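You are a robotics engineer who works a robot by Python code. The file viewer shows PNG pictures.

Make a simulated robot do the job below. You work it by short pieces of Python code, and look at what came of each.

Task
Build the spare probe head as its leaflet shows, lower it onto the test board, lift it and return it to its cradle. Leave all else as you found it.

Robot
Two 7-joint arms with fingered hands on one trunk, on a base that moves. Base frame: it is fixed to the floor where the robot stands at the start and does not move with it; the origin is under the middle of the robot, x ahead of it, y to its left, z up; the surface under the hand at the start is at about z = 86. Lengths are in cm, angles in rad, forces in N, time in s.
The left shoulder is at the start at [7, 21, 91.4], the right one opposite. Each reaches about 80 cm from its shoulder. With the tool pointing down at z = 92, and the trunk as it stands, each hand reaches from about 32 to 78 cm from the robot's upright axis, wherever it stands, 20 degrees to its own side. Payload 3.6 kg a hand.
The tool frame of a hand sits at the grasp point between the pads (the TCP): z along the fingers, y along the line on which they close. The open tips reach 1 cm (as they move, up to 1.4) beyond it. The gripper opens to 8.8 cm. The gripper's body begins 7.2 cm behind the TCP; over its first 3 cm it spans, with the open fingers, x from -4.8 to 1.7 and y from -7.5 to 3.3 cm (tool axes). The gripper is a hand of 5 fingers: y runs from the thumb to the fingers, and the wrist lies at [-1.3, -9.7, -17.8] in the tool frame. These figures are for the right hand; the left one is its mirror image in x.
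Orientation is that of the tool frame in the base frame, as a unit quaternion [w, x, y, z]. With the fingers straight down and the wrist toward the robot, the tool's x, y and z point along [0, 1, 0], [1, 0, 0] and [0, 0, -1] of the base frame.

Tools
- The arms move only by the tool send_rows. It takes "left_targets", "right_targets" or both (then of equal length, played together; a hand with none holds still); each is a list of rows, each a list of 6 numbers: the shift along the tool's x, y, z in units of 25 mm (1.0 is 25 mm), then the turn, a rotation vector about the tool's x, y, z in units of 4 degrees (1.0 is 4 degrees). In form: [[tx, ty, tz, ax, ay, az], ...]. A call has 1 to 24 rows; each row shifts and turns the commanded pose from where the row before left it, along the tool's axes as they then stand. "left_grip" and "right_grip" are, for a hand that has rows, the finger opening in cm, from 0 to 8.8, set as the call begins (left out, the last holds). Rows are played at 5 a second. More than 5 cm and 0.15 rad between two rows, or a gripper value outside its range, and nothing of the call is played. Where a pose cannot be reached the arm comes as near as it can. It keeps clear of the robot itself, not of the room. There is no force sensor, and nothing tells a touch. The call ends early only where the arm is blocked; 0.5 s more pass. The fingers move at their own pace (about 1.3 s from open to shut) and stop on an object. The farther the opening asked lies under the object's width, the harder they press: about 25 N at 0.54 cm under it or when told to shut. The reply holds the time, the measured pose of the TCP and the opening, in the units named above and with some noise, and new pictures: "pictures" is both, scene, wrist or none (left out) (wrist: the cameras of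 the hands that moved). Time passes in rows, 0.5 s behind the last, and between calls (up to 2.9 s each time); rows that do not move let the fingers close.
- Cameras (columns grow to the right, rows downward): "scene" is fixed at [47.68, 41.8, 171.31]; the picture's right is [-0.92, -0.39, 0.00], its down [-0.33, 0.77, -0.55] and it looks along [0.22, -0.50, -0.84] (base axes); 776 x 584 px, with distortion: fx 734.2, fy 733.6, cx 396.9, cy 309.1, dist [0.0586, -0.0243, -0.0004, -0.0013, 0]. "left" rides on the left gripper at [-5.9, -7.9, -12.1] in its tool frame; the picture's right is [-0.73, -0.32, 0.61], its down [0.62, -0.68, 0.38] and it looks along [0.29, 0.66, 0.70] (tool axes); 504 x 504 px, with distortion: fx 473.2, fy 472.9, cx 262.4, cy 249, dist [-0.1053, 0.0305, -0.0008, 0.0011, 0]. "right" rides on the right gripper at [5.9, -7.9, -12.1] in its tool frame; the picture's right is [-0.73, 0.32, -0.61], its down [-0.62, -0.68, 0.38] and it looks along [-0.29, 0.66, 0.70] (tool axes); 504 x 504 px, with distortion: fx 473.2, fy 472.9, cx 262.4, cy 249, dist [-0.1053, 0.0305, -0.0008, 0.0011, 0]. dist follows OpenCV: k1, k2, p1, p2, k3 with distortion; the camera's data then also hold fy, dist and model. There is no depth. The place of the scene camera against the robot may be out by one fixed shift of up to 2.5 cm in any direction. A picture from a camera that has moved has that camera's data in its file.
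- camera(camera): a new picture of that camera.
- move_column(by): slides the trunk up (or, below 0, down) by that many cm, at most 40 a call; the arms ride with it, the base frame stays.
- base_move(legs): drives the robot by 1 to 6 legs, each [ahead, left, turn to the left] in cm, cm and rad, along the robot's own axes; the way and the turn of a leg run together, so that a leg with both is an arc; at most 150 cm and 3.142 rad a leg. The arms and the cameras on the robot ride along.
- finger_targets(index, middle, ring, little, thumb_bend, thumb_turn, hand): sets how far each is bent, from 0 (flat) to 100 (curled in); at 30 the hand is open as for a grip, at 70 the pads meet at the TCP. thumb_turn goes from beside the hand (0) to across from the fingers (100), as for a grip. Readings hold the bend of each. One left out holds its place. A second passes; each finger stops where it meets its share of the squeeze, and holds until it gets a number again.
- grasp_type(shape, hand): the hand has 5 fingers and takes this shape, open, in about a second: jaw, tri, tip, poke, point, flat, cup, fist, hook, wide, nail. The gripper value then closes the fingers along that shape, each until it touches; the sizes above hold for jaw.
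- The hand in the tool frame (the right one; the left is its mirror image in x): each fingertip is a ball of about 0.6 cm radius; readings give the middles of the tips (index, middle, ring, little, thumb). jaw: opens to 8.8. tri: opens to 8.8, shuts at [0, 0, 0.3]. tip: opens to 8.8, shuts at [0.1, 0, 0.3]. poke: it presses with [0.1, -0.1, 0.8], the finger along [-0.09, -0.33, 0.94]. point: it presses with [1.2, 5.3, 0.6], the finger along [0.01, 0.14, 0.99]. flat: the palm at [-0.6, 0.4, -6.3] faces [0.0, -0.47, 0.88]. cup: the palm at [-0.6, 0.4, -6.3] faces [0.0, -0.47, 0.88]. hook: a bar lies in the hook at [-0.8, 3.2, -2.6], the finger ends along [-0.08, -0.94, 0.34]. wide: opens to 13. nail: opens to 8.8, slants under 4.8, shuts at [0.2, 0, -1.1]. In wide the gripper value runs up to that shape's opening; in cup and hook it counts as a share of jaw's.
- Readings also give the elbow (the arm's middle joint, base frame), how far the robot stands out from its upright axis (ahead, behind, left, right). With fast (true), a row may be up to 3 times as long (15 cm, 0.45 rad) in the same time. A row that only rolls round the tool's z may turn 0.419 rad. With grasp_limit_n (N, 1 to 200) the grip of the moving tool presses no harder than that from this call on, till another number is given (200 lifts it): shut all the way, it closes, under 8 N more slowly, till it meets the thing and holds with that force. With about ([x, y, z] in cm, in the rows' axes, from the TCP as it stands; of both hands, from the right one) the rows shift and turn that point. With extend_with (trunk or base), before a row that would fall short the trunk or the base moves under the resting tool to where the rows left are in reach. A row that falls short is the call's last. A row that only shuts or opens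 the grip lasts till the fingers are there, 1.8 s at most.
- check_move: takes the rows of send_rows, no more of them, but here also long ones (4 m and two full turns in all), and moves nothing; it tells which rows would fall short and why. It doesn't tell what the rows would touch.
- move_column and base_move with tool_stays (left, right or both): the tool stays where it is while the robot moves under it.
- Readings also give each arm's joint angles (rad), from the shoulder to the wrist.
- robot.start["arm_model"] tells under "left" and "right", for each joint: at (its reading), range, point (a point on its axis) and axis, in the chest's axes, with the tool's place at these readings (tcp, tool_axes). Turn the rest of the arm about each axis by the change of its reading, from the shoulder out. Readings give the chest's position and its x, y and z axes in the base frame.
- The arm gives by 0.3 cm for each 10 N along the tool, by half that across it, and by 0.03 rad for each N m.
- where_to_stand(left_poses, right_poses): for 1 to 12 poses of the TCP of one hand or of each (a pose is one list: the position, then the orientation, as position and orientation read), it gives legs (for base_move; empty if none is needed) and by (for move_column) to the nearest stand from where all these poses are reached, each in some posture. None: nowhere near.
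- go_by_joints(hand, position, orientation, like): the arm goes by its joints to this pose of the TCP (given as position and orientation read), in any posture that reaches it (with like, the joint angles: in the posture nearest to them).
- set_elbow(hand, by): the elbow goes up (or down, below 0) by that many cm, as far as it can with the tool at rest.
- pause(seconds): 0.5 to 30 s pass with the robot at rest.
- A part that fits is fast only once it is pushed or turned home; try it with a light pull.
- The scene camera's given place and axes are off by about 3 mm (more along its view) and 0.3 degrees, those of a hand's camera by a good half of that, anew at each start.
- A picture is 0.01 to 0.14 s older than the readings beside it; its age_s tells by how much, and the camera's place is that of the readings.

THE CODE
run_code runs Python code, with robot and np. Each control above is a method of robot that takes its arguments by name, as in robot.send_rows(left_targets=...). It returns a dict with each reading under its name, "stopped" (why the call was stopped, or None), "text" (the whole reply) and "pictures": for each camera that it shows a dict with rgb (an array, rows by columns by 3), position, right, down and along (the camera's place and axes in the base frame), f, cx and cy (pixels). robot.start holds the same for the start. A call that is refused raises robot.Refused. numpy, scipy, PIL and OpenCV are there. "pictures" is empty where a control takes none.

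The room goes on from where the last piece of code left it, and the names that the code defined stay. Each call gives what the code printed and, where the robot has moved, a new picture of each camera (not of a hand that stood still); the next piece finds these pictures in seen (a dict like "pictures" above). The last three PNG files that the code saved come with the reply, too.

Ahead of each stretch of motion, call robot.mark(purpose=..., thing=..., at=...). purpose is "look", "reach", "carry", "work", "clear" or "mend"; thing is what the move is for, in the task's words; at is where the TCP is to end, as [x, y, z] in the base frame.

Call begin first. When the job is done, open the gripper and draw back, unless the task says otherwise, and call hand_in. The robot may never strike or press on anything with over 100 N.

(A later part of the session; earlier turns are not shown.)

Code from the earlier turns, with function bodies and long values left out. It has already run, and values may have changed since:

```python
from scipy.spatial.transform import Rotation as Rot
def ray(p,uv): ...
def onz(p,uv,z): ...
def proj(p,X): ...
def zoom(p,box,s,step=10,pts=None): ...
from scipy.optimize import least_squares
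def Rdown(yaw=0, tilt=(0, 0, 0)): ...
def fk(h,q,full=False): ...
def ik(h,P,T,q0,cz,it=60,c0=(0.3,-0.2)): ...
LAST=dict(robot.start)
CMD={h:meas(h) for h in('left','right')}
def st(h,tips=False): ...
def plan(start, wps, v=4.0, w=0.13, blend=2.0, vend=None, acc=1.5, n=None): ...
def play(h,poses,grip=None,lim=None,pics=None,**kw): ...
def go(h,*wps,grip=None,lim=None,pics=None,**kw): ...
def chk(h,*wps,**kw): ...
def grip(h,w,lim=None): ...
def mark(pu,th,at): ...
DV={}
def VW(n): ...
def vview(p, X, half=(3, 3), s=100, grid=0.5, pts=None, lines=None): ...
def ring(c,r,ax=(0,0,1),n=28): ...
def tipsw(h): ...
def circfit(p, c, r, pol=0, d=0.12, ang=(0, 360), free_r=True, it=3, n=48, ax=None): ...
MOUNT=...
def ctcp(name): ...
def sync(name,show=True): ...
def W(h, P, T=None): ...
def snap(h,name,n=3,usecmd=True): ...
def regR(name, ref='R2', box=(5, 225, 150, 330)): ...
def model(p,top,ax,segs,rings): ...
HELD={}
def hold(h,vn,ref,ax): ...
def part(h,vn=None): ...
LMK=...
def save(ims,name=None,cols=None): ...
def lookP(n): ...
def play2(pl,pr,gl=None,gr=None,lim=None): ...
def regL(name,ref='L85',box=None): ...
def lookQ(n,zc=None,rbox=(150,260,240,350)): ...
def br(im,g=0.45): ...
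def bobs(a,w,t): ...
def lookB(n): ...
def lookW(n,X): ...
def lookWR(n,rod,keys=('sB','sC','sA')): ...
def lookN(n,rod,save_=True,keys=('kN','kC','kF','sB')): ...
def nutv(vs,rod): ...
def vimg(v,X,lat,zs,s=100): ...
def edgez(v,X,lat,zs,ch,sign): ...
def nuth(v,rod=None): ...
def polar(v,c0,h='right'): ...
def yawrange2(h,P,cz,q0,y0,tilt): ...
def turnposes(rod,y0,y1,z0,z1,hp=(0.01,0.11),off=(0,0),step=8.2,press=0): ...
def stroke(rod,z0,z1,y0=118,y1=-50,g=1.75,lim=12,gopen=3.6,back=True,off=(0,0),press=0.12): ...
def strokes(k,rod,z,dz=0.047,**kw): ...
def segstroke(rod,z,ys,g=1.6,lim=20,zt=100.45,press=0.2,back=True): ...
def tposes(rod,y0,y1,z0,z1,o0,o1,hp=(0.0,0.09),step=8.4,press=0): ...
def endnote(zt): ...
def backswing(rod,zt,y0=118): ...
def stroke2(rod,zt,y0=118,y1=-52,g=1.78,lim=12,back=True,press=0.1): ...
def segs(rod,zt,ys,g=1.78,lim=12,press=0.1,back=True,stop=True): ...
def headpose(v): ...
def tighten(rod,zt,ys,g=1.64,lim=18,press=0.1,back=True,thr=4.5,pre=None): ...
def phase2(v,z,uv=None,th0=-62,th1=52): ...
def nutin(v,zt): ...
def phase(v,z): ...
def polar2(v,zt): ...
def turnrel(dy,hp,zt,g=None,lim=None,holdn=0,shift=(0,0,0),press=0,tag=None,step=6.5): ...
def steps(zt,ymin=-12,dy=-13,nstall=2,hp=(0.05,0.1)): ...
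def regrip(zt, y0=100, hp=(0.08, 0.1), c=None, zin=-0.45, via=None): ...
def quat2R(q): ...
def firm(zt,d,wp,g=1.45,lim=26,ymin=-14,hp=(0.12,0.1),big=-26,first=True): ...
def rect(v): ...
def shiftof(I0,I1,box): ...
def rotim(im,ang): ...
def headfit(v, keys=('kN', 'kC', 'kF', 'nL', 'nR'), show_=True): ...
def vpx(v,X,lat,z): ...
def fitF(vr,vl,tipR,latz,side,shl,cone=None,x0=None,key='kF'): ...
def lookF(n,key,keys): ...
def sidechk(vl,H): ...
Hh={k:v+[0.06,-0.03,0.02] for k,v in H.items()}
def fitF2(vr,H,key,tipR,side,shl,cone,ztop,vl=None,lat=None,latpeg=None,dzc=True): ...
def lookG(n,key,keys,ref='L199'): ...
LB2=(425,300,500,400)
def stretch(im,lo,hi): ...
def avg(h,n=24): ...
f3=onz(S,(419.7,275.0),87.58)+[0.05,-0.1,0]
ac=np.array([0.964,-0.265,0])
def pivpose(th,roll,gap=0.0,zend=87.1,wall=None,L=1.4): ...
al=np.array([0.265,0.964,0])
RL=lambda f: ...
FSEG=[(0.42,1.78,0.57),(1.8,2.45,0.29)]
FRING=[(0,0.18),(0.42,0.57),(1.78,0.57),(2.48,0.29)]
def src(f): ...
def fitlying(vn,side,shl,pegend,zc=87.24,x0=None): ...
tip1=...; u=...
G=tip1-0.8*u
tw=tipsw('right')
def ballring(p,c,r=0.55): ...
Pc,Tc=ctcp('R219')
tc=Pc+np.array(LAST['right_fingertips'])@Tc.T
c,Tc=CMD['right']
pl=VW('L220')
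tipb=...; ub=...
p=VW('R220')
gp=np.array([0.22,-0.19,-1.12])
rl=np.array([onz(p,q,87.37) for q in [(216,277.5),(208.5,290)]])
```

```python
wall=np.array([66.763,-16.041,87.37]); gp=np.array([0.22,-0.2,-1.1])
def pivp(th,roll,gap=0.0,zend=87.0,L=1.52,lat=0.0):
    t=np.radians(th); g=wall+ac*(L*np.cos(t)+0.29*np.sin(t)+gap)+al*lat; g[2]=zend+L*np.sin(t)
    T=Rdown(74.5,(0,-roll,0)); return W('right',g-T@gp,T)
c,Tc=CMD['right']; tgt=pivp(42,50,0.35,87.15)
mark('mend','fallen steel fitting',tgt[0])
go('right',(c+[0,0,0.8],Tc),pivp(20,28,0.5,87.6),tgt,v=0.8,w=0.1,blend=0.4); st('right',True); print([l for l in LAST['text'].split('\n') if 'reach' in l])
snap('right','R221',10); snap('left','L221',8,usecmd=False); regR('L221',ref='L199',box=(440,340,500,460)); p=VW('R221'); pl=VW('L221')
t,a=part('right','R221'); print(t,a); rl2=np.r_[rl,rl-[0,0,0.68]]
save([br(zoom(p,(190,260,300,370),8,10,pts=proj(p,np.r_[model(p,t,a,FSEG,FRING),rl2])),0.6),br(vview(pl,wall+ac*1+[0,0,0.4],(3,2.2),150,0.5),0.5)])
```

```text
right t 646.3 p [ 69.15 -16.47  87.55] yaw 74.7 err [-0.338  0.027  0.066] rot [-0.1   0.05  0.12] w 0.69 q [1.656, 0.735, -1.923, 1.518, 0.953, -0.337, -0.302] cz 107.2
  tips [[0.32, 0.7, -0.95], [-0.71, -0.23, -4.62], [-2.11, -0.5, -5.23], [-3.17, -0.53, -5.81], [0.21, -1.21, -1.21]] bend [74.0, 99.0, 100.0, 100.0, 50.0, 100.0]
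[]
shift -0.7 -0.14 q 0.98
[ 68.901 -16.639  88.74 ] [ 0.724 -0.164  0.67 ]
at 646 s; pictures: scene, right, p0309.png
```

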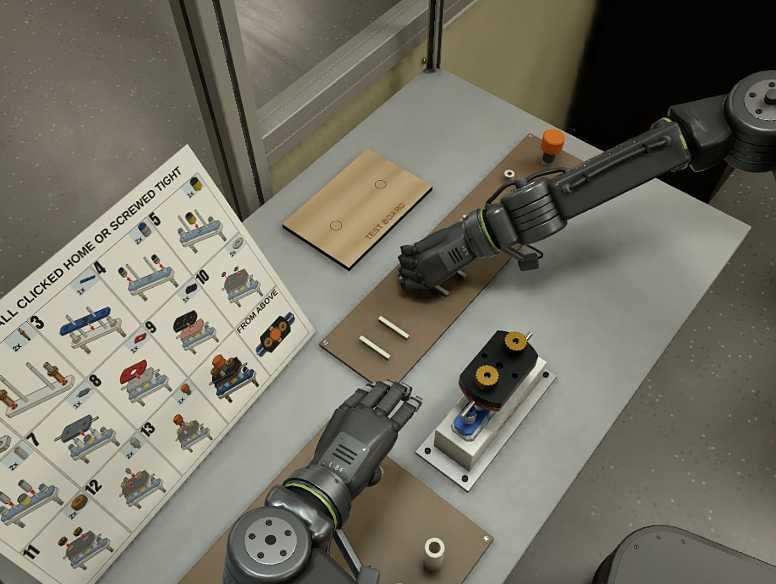

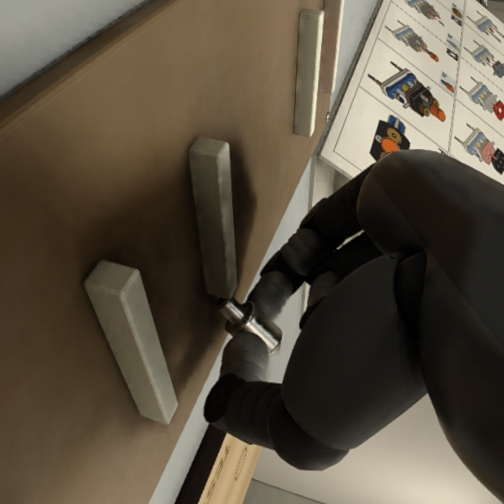

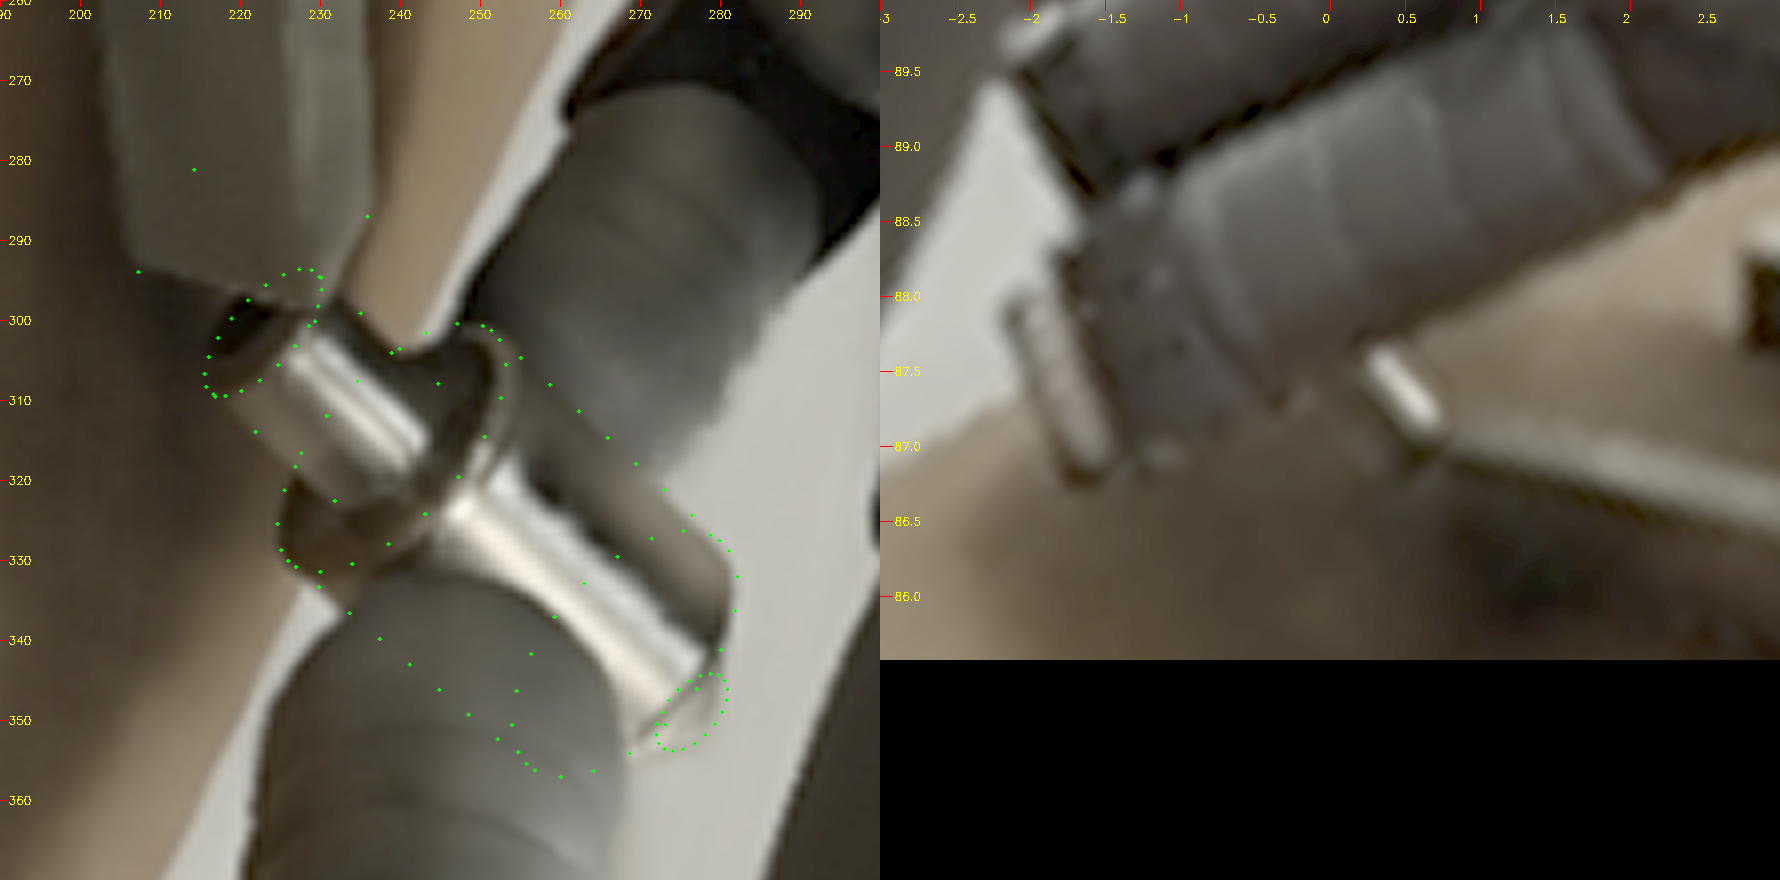

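```python
sync('R221')
ps=[pivp(42,50,0.0,87.03,lat=0.03)]+[pivp(th,ro,0.0,87.02,lat=0.03) for th,ro in [(48,49.5),(55,49),(62,48.5),(66,48)]]
play('right',ps); st('right',True)
def lookP(n):
    global p,pl
    snap('right',f'R{n}',10); snap('left',f'L{n}',8,usecmd=False); regR(f'L{n}',ref='L199',box=(440,340,500,460)); p=VW(f'R{n}'); pl=VW(f'L{n}')
def pivmodel(vn,dpiv,slip=(0,0,0)):
    P,T=ctcp(vn); Rv=Rot.from_rotvec(np.radians(dpiv)*np.array([0,-1.,0])).as_matrix()
    return P+T@(gp+Rv@(H0[0]-gp)+slip),T@Rv@H0[1]
H0=HELD['right']; lookP(222); t,a=pivmodel('R222',26); print(t,a)
save([br(zoom(p,(190,260,300,370),8,10,pts=proj(p,np.r_[model(p,t,a,FSEG,FRING),rl2])),0.6),br(vview(pl,wall+ac*1+[0,0,0.4],(3,2.2),150,0.5),0.5)])
```

```text
R221 tcp [ 69.243 -16.497  87.543] yaw 74.7 off [-0.246  0.     0.059] [-0.08  0.05  0.04] reading-cam [-0.093  0.027  0.007]
right t 647.5 p [ 68.5  -16.38  87.85] yaw 74.3 err [-0.351 -0.069  0.073] rot [-0.04 -0.22 -0.15] w 0.67 q [1.677, 0.744, -1.934, 1.543, 0.997, -0.354, -0.309] cz 107.21
  tips [[0.32, 0.7, -0.95], [-0.71, -0.23, -4.62], [-2.11, -0.5, -5.23], [-3.17, -0.53, -5.81], [0.16, -1.19, -1.24]] bend [74.0, 99.0, 100.0, 100.0, 50.0, 100.0]
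shift -0.68 -0.05 q 0.98
[ 67.967 -16.38   89.251] [ 0.395 -0.079  0.915]
at 647 s; pictures: scene, right, p0310.png
```

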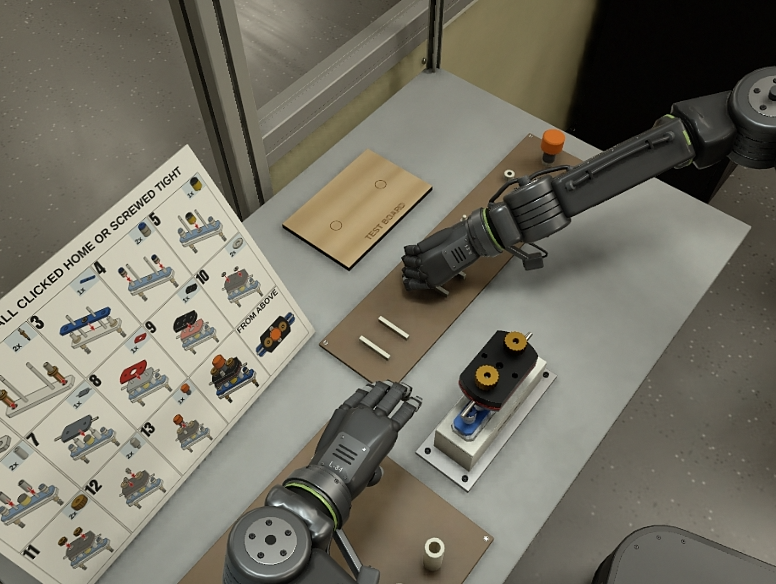

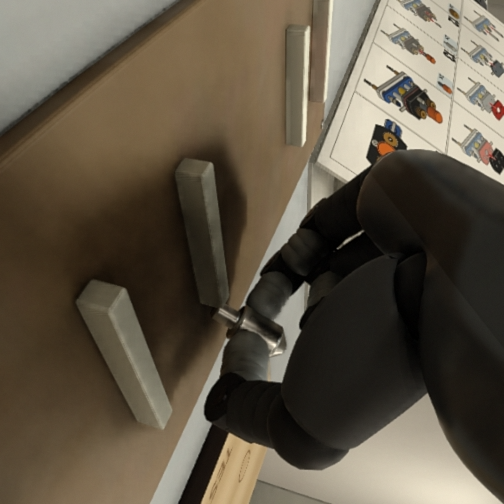

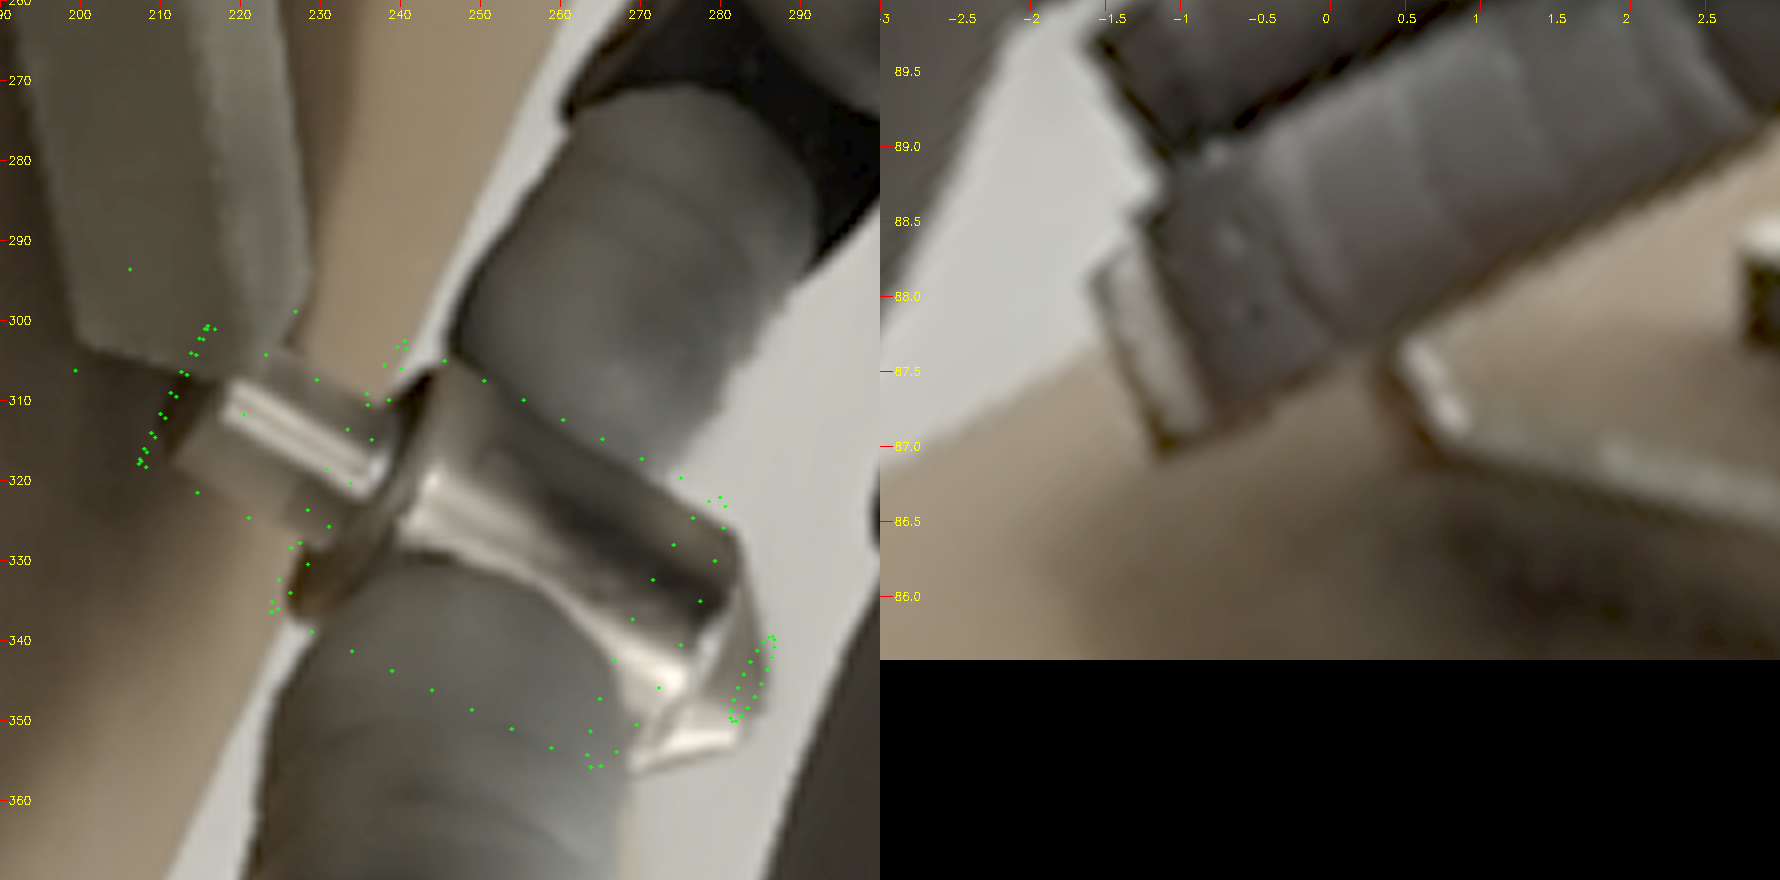

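```python
def fitP(vn,side=[],pegside=[],shl=[],cone=[],pegend=[],tipr=[],x0=(20,0,0),showit=True,box=(190,260,300,370)):
    p=VW(vn); P,T=ctcp(vn)
    def dist(Q,uv): return np.min(np.linalg.norm(proj(p,Q)-uv,axis=1))
    def pose(x):
        Rv=Rot.from_rotvec(np.radians(x[0])*np.array([0,-1.,0])).as_matrix(); a=Rv@H0[1]+[0,x[3],0]; a/=np.linalg.norm(a); nrm=np.cross(a,[0,1.,0])
        c=gp+[0,x[4],0]+x[2]*nrm; return c+(0.96+x[1])*a,a
    def f(x):
        th,ah=pose(x); t=P+T@th; a=T@ah; r=[x[3]/0.02,x[4]/0.04]
        ts=np.linspace(0.2,2.6,300); c=t-ts[:,None]*a; e=np.cross(a,c-p['position']); e/=np.linalg.norm(e,axis=1)[:,None]
        r+=[dist(np.r_[c+0.57*e,c-0.57*e],np.array(q)) for q in side]+[dist(np.r_[c+0.29*e,c-0.29*e],np.array(q)) for q in pegside]
        for pts,(d,rr) in ((shl,(1.80,0.56)),(cone,(0.42,0.57)),(pegend,(2.46,0.28)),(tipr,(0.0,0.18))):
            Rg=ring(t-d*a,rr,a,n=400); r+=[dist(Rg,np.array(q)) for q in pts]
        return np.array(r)
    s=least_squares(f,list(x0)+[0,0],x_scale=[3,0.1,0.1,0.02,0.04]); th,ah=pose(s.x); print('res',s.fun.round(1),'\npivot,axial,lateral',s.x.round(3),'hand',th.round(3),ah.round(3)); t=P+T@th; a=T@ah
    print('tip',t,'ax',a,'incl %.1f'%np.degrees(np.arcsin(a[2])),'pegend',t-2.48*a)
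    if showit: save([br(zoom(p,box,8,10,pts=proj(p,model(p,t,a,FSEG,FRING))),0.6)])
    return th,ah
th,ah=fitP('R222',side=[(250,308),(275,322.3)],pegside=[(214,320),(225,326.5),(231,305),(237,309)],shl=[(226,335),(245,305.5)],cone=[(282,327),(269,356.5)],pegend=[(211.5,317.5)],tipr=[(286,345),(283.5,351.5)])
Rv=np.eye(3); nrm=np.cross(H0[1],[0,1.,0]); print('initial lateral',(H0[0]-gp)@nrm, nrm)
```

```text
res [ 0.2 -0.1  0.5  0.2  0.9  0.9  1.5  1.1  0.8  0.1  0.1  0.4  0.5  0.5  0.1] 
pivot,axial,lateral [17.355  0.121 -0.139  0.004 -0.004] hand [-0.868 -0.165 -1.14 ] [-0.986  0.037 -0.163]
tip [ 68.306 -16.408  89.205] ax [ 0.524 -0.111  0.844] incl 57.6 pegend [ 67.005 -16.133  87.112]
initial lateral 0.024522582501026194 [-0.138  0.    -0.99 ]
at 647 s; pictures: p0311.png
```

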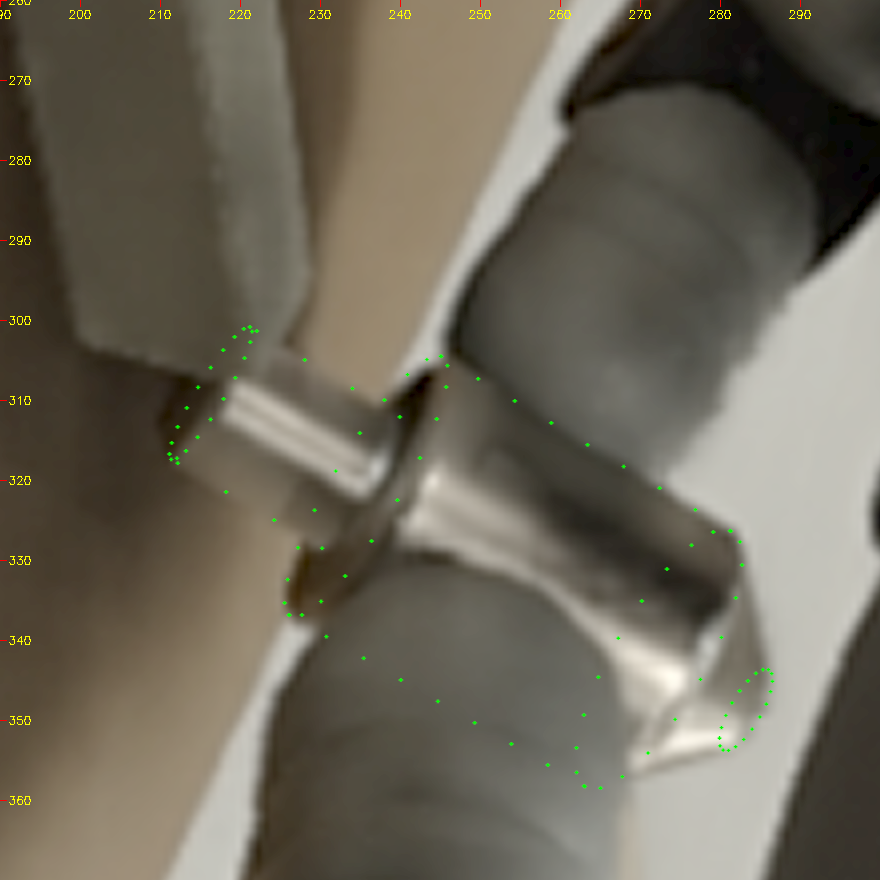

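```python
HELD['right']=(th,ah); H1=(th.copy(),ah.copy()); sync('R222')
kN=np.array([48.91,0.48,98.6])
def pinpose(end,roll,yaw=74.5):
    T=Rdown(yaw,(0,-roll,0)); a=T@HELD['right'][1]; return W('right',np.array(end)+2.48*a-T@HELD['right'][0],T)
c,Tc=CMD['right']
wps=[(c+[0.35,-0.1,0.5],Tc),(c+[0.2,0,3],Tc),(np.array([55.,-11,104.5]),Rdown(74.5,(0,-62,0))),pinpose(kN+[0,0,4.2],68)]
print(wps[-1][0]); chk('right',*wps,v=3.5)
chk('right',*wps,pinpose(kN+[0,0,0],68),pinpose(kN+[0,0,-0.5],81),v=3.5)
qs=np.array(LAST['right_joint angles'])
for P,T in plan(CMD['right'],wps+[pinpose(kN+[0,0,0],68),pinpose(kN+[0,0,-0.5],81)],n=16):
    qs,ok=ik('right',P,T,qs,107.2,100,c0=(0.53,0.03)); _,_,pts,_=fk('right',qs,True); print(P.round(1),ok,qs.round(2),'elbow',(pts[3]+[0.5,0,107.2]).round(0),'cam',(P+T@MOUNT['right'][0]).round(1))
```

```text
R222 tcp [ 68.613 -16.32   87.798] yaw 74.3 off [-0.238 -0.008  0.021] [-0.02 -0.19 -0.11] reading-cam [-0.113 -0.06   0.052]
[ 50.442   0.395 103.965]
every row is in reach
right fingertips at the last pose, as now bent (base frame): [[49.3, 1.4, 104.1], [46.1, 1.4, 106.4], [46.0, 1.1, 108.0], [45.9, 1.1, 109.1], [48.6, -0.4, 104.3]]
every row is in reach
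right fingertips at the last pose, as now bent (base frame): [[49.0, 1.5, 99.4], [45.4, 1.5, 101.0], [45.0, 1.3, 102.5], [44.6, 1.4, 103.6], [48.3, -0.3, 99.6]]
[ 69.2 -16.4  88.7] True [ 1.71  0.72 -1.98  1.5   1.1  -0.33 -0.38] elbow [ 32. -39. 110.] cam [ 54.6 -20.5  92.4]
[ 68.7 -16.2  91. ] True [ 1.77  0.74 -1.98  1.54  1.14 -0.36 -0.39] elbow [ 32. -40. 111.] cam [ 54.1 -20.3  94.6]
[ 66.3 -15.3  93.5] True [ 1.79  0.8  -1.92  1.7   0.95 -0.46 -0.23] elbow [ 30. -41. 111.] cam [ 51.6 -19.4  96.5]
[ 63.7 -14.3  96. ] True [ 1.81  0.85 -1.87  1.85  0.83 -0.57 -0.13] elbow [ 29. -42. 112.] cam [ 48.9 -18.3  98.5]
[ 61.1 -13.3  98.5] True [ 1.84  0.88 -1.83  1.98  0.76 -0.67 -0.06] elbow [ 28. -43. 112.] cam [ 46.2 -17.3 100.4]
[ 58.5 -12.3 101. ] True [ 1.88  0.91 -1.8   2.09  0.73 -0.76 -0.01] elbow [ 28. -43. 113.] cam [ 43.6 -16.3 102.3]
[ 56.  -11.3 103.5] True [ 1.93  0.91 -1.77  2.2   0.71 -0.86  0.03] elbow [ 27. -43. 114.] cam [ 40.9 -15.3 104.2]
[ 54.1  -8.8 104.4] True [ 1.93  0.85 -1.74  2.26  0.66 -0.96  0.12] elbow [ 28. -42. 115.] cam [ 39.1 -12.8 104.6]
[ 52.7  -5.3 104.2] True [ 1.92  0.74 -1.73  2.28  0.58 -1.08  0.21] elbow [ 31. -39. 115.] cam [ 37.7  -9.3 104. ]
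[ 51.3  -1.9 104.1] True [ 1.91  0.61 -1.72  2.29  0.53 -1.2   0.29] elbow [ 33. -36. 116.] cam [ 36.3  -5.9 103.5]
[ 50.5   0.3 102.6] True [ 1.87  0.52 -1.74  2.29  0.46 -1.28  0.34] elbow [ 34. -34. 115.] cam [ 35.4  -3.7 101.7]
[ 50.4   0.4 100. ] True [ 1.81  0.5  -1.79  2.3   0.35 -1.3   0.38] elbow [ 35. -33. 114.] cam [35.4 -3.6 99. ]
[50.3  0.4 99.7] True [ 1.79  0.48 -1.83  2.32  0.23 -1.36  0.38] elbow [ 35. -33. 113.] cam [35.5 -3.6 97.4]
[50.2  0.5 99.6] True [ 1.78  0.47 -1.86  2.32  0.14 -1.4   0.38] elbow [ 35. -32. 113.] cam [35.5 -3.7 96.5]
[50.2  0.5 99.5] True [ 1.98  0.38 -2.07  2.33  0.14 -1.4   0.59] elbow [ 35. -30. 118.] cam [35.6 -3.7 95.9]
[50.2  0.5 99.5] True [ 2.06  0.32 -2.15  2.33  0.14 -1.4   0.69] elbow [ 34. -28. 120.] cam [35.7 -3.7 95.7]
at 647 s; pictures: scene
```

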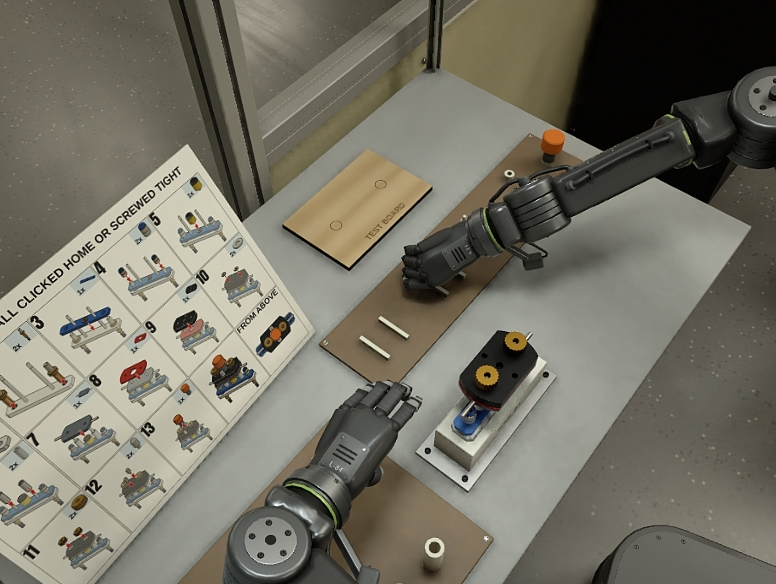

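```python
def onx(vn,uv,xt):
    p=VW(vn); P,T=ctcp(vn); o=T.T@(p['position']-P); d=T.T@ray(p,np.array(uv,float)); return o+d*(xt-o[0])/d[0]
for nm,uv,xt in [('thumb joint',(212,402),0.9),('index dip',(272,262),0.9),('index pip',(313,210),1.0)]: print(nm,onx('R222',uv,xt))
print({k:LMK[k][0] for k in LMK}); print(Hh)
for yw in (78,82,86):
    P,T=pinpose(kN+[0,0,-0.5],81,yw); qs,ok=ik('right',P,T,[1.78,0.47,-1.86,2.3,0.2,-1.3,0.38],107.2,100,c0=(0.53,0.03)); j=P+T@np.array([0.2,*onx('R222',(212,402),0.9)[1:]]); b=P+T@np.array([0.2,-1.2,-1.2])
    print(yw,ok,qs.round(2),[np.hypot(*(b+(j-b)*t-[50.19,-2.82,0])[:2]).round(2) for t in (0,0.33,0.66,1)])
save([br(zoom(VW('R222'),(180,180,380,480),3,20),0.5)])
```

```text
thumb joint [ 0.9   -3.217 -1.686]
index dip [ 0.9    1.951 -1.568]
index pip [ 1.     3.506 -3.047]
{'rodL': 0.19, 'rodR': 0.19, 'sA': 0.29, 'sB': 0.29, 'sC': 0.29, 'cA': 0.68, 'gL': 0.34, 'gR': 0.34, 'hL': 0.64, 'hR': 0.64, 'tR': 0.95, 'tL': 0.95, 'kC': 0.43, 'kN': 0.32, 'kF': 0.32, 'sD': 0.29, 'sE': 0.29, 'sF': 0.29}
{'kN': array([48.99 ,  0.585, 98.62 ]), 'kC': array([50.98 ,  0.014, 98.62 ]), 'kF': array([52.97 , -0.557, 98.62 ]), 'nL': array([ 51.752,   2.706, 100.46 ]), 'nR': array([ 50.208,  -2.678, 100.44 ])}
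78 True [ 1.78  0.5  -1.91  2.34  0.04 -1.35  0.37] [np.float64(2.85), np.float64(2.53), np.float64(2.38), np.float64(2.43)]
82 True [ 1.78  0.55 -1.91  2.35  0.   -1.24  0.36] [np.float64(2.79), np.float64(2.43), np.float64(2.22), np.float64(2.22)]
86 True [ 1.78  0.6  -1.92  2.36 -0.03 -1.13  0.35] [np.float64(2.74), np.float64(2.32), np.float64(2.06), np.float64(2.0)]
at 647 s; pictures: p0312.png
```

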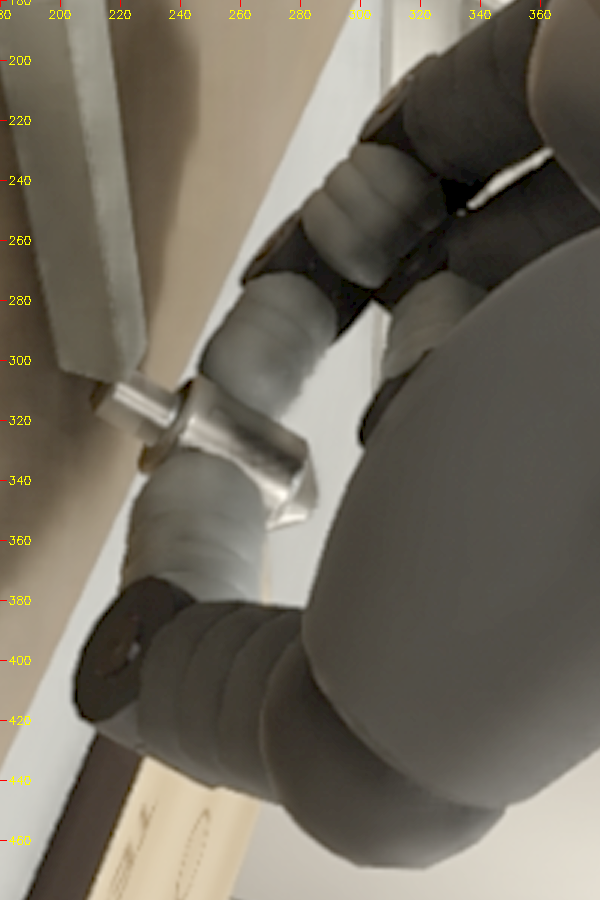

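```python
c,Tc=CMD['right']; YW=79
wps=[(c+[0.35,-0.1,0.5],Tc),(c+[0.2,0,3],Tc),(np.array([55.,-11,104.5]),Rdown(77,(0,-62,0))),pinpose(kN+[0,0,4.0],69,YW)]
mark('carry','steel fitting to the near hole',wps[-1][0])
go('right',*wps,v=2.6,acc=0.8,blend=2.5); st('right',True); print([l for l in LAST['text'].split('\n') if 'reach' in l])
snap('right','R223',12); snap('left','L223',8,usecmd=False); regR('L223',ref='L199',box=LB2); p=VW('R223'); pl=VW('L223')
t,a=part('right','R223'); print(t,a)
save([br(zoom(p,(60,200,320,460),3.6,20,pts=proj(p,np.r_[model(p,t,a,FSEG,FRING),ring(kN,0.32,n=16)])),0.5),br(vview(pl,Hh['kN']+[0,0,3],(3,4),110,0.5),0.5)])
```

```text
right t 652.3 p [ 50.09   0.61 103.88] yaw 79.3 err [-0.335  0.109  0.093] rot [-0.15  0.19  0.19] w 0.6 q [1.855, 0.565, -1.681, 2.306, 0.476, -1.203, 0.251] cz 107.34
  tips [[0.39, 0.71, -1.1], [-0.71, -0.23, -4.62], [-2.12, -0.36, -5.4], [-3.17, -0.53, -5.81], [0.16, -1.19, -1.24]] bend [75.0, 99.0, 100.0, 100.0, 50.0, 100.0]
[]
shift -1.26 -0.37 q 0.96
[ 49.439   0.526 105.072] [ 0.209 -0.     0.978]
at 652 s; pictures: scene, right, p0313.png
```

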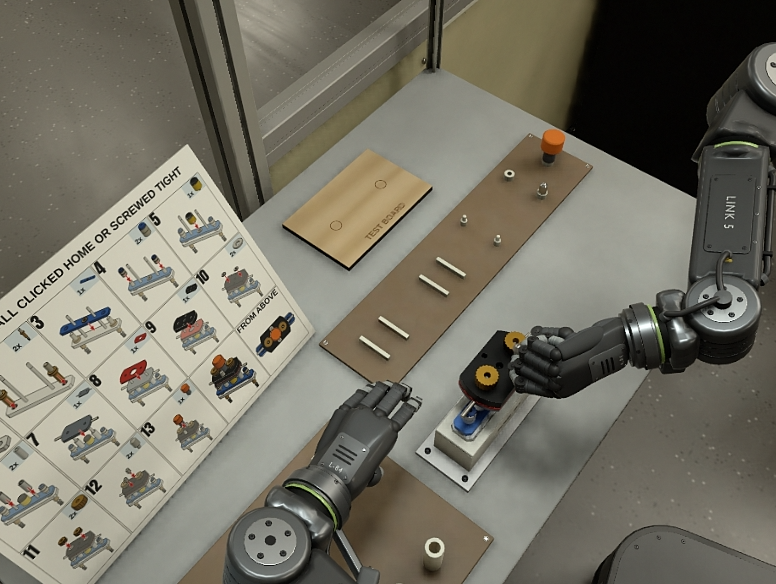

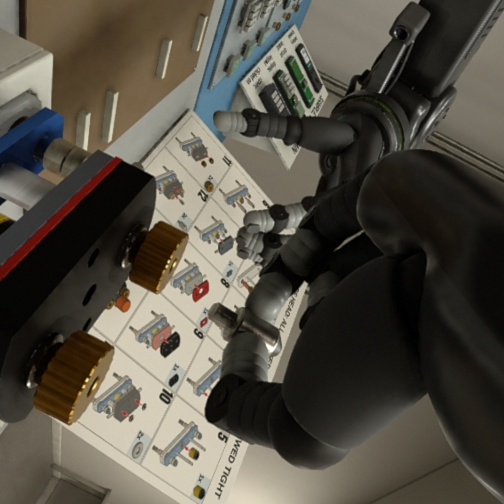

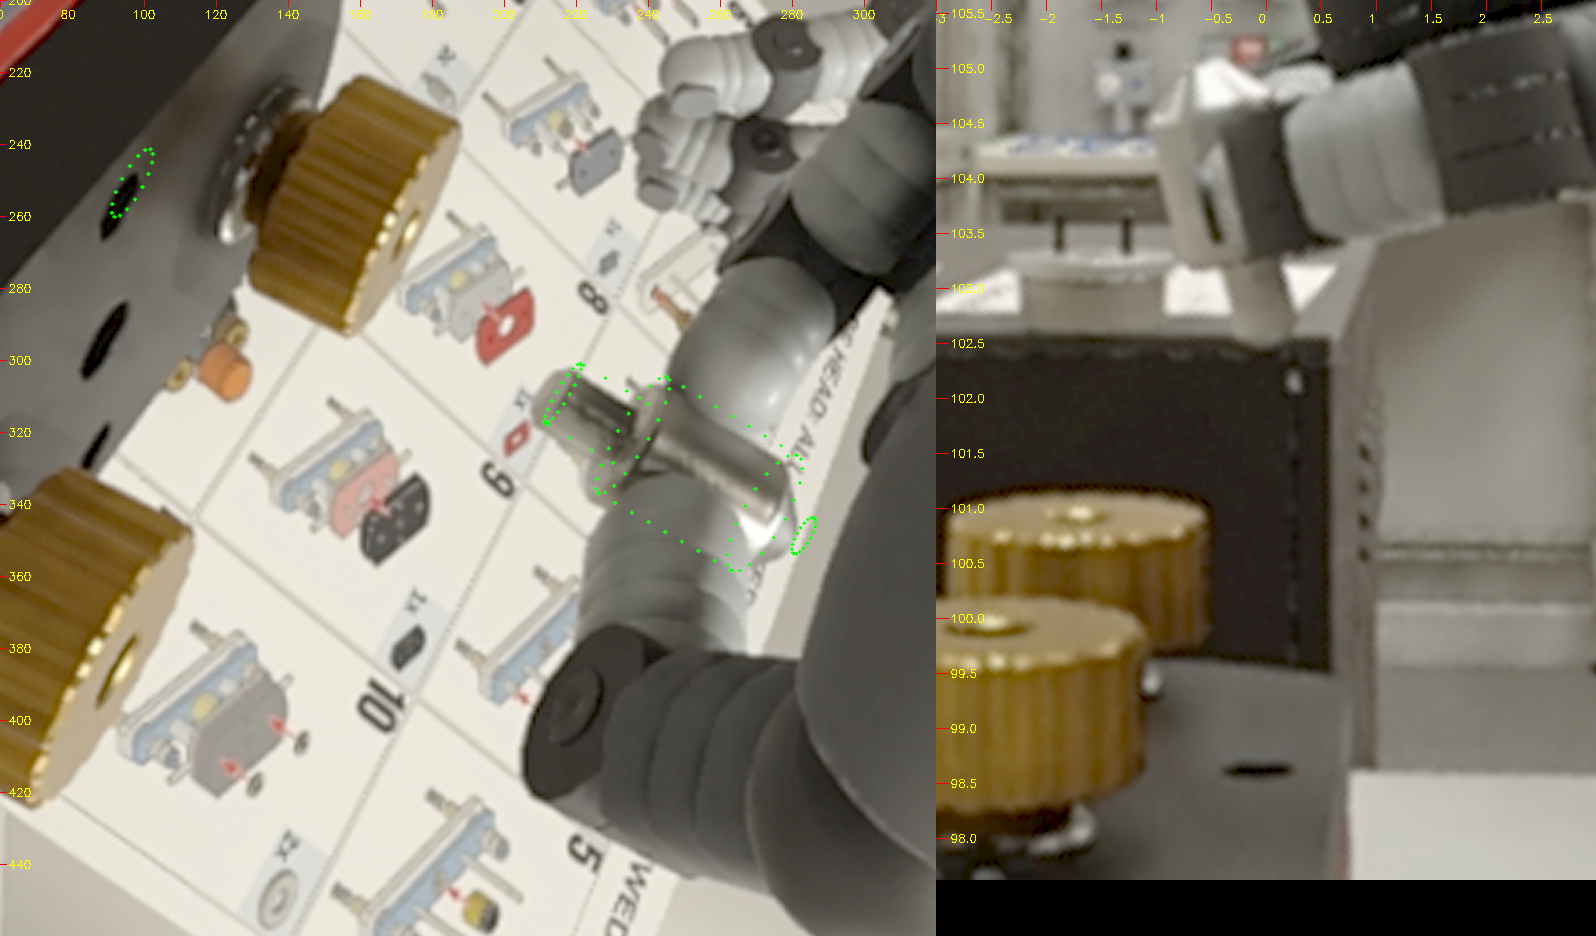

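```python
DV['R223']=DV['R191'].copy(); p=VW('R223'); print(p['position'])
hc,r=circfit(p,onz(p,(93.3,257),98.6),0.32,d=0.12,pol=1); hc,r=circfit(p,hc,0.32,d=0.06,pol=1); print(hc,r)
save([br(vview(p,hc+[0,0,3.2],(3.2,4.0),140,0.5),0.55),br(vview(p,hc+[0,0,5.2],(1.3,1.8),300,0.25),0.8)])
save([br(vview(pl,Hh['kN']+[0,0,5.2],(1.3,1.8),300,0.25),0.7),br(zoom(p,(195,285,300,375),10,10),0.8)])
```

```text
[ 35.259  -4.624 102.841]
[48.855  0.434 98.6  ] 0.3268657497514426
at 652 s; pictures: p0314.png, p0315.png
```

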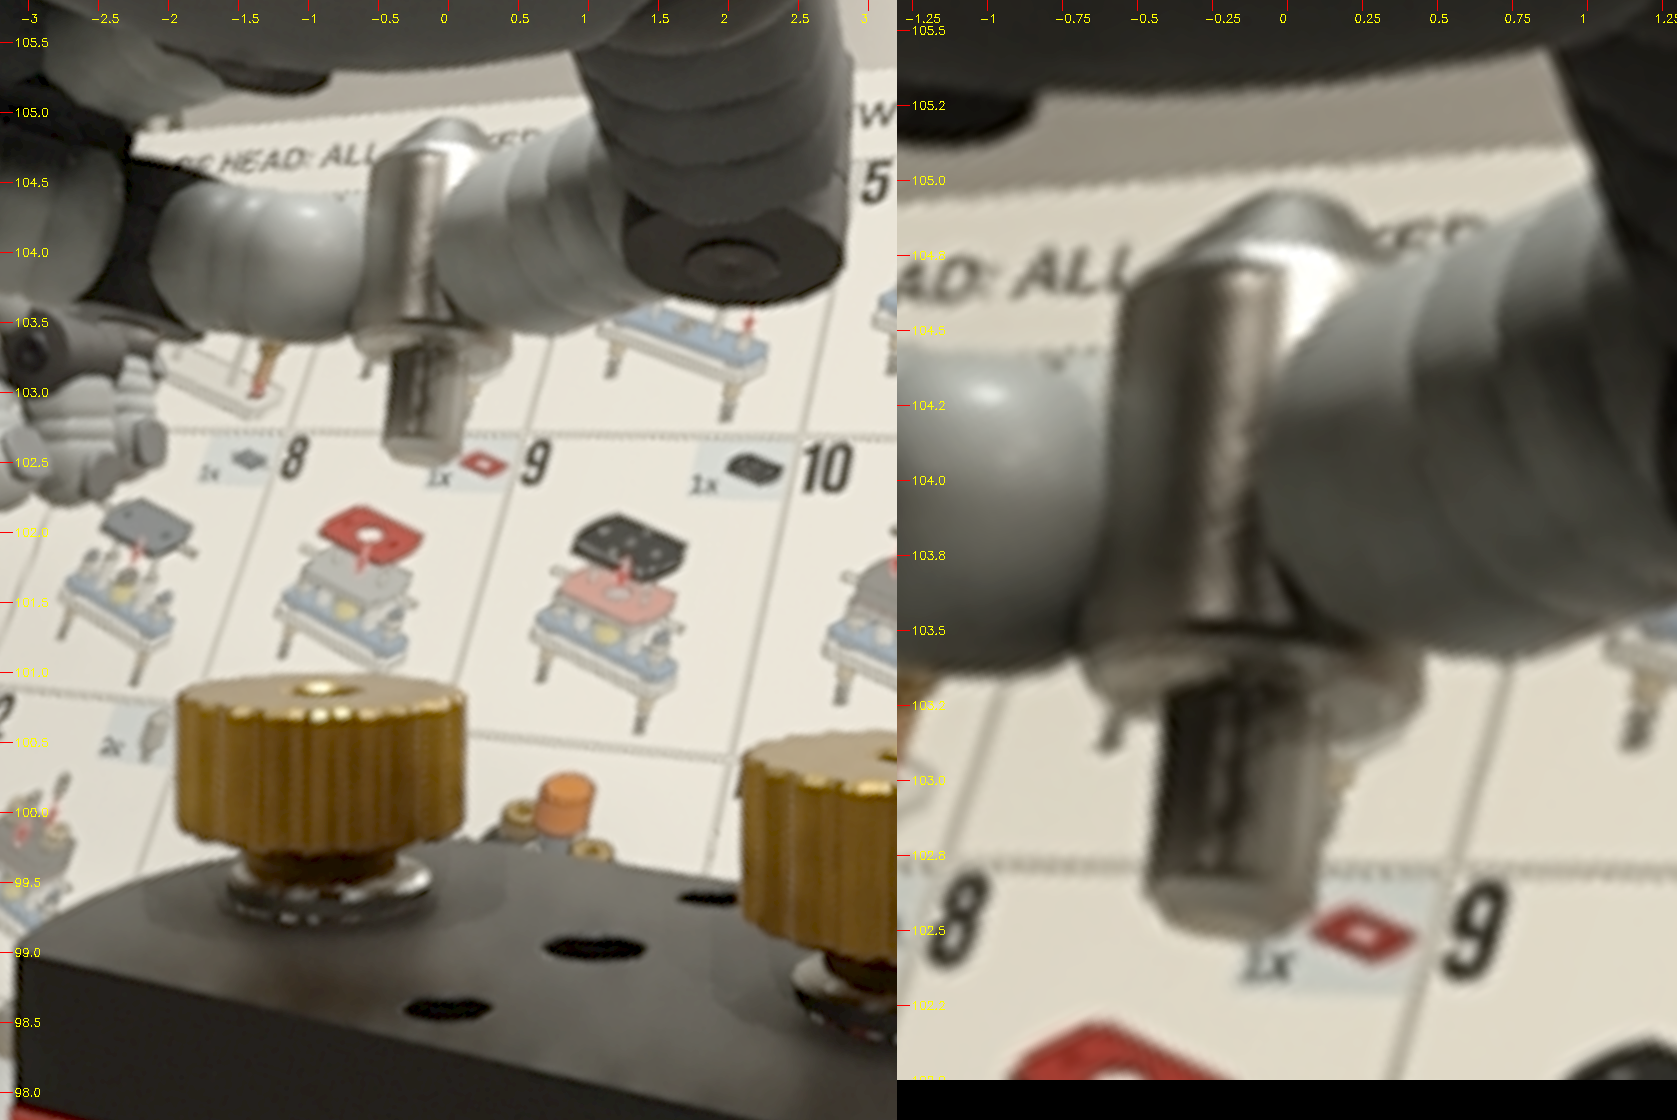

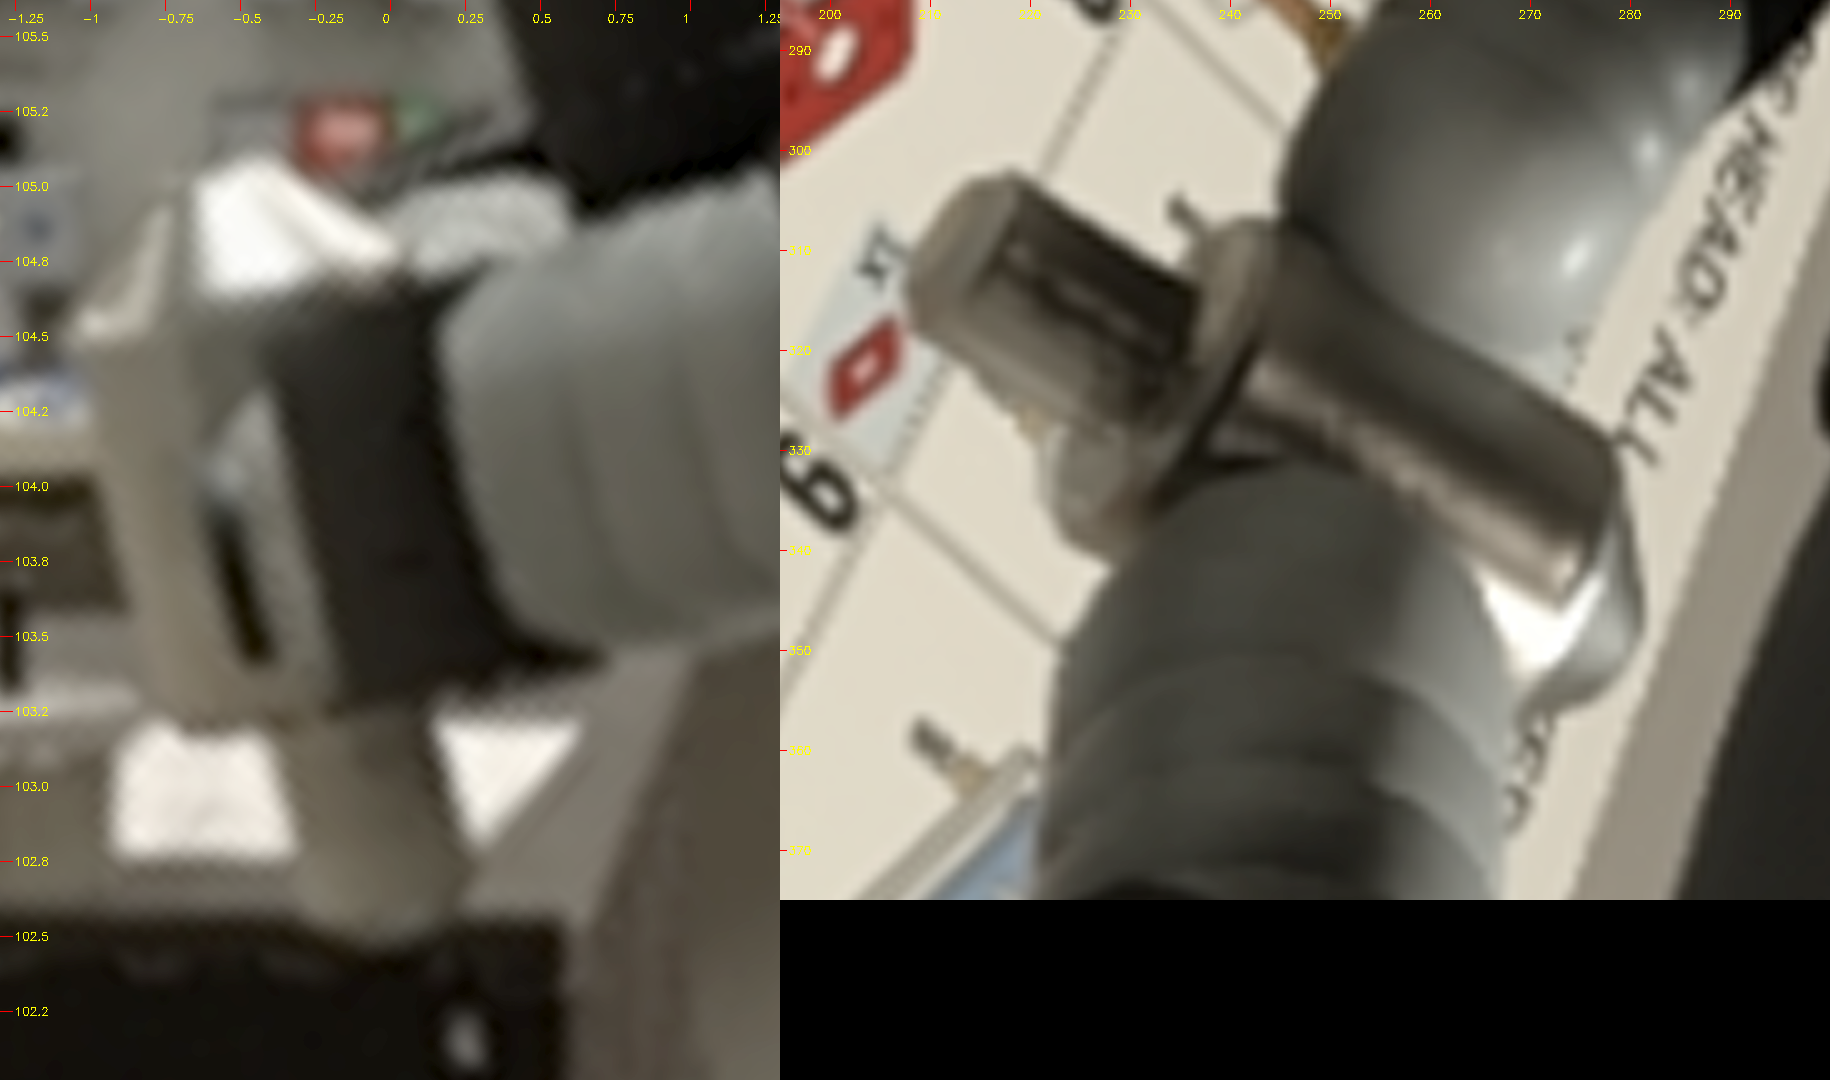

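```python
th,ah=fitP('R223',side=[(262,320.3),(276,327.5)],pegside=[(222,303.7),(235,311.8),(213,322),(220,326)],shl=[(221,333),(226,340.5),(243,306.5)],cone=[(278.5,330.5)],pegend=[(208,314.5),(214,303.5)],tipr=[(281.5,347),(277.5,355)])
P,T=ctcp('R223'); aw=np.array([0.236,0.003,1]); aw/=np.linalg.norm(aw); endw=hc+[-0.043,0.187,3.96]; tw_=endw+2.48*aw
print('from side views',T.T@(tw_-P),T.T@aw)
tips=np.array(LAST['right_fingertips']); mid=(tips[0]+tips[4])/2; d=T.T@(tw_-P)-mid; a_=T.T@aw; print('axial',d@a_,'lateral',d-(d@a_)*a_)
d=th-mid; print('axial',d@ah,'lateral',d-(d@ah)*ah)
```

```text
res [ 1.1 -1.   1.   0.5  0.6  0.8  0.5  0.1  0.3  3.3  1.   0.2  1.4  2.2  0.2  0.4] 
pivot,axial,lateral [13.097  0.09  -0.296  0.022 -0.039] hand [-0.851 -0.182 -0.9  ] [-0.994  0.055 -0.09 ]
tip [ 49.453   0.601 104.986] ax [0.282 0.002 0.959] incl 73.6 pegend [ 48.753   0.596 102.607]
from side views [-0.812 -0.169 -0.966] [-0.989  0.046 -0.143]
axial 1.048613812082409 lateral [-0.05   0.023  0.354]
axial 1.0984931887776 lateral [-0.033 -0.002  0.368]
at 652 s; pictures: p0316.png
```

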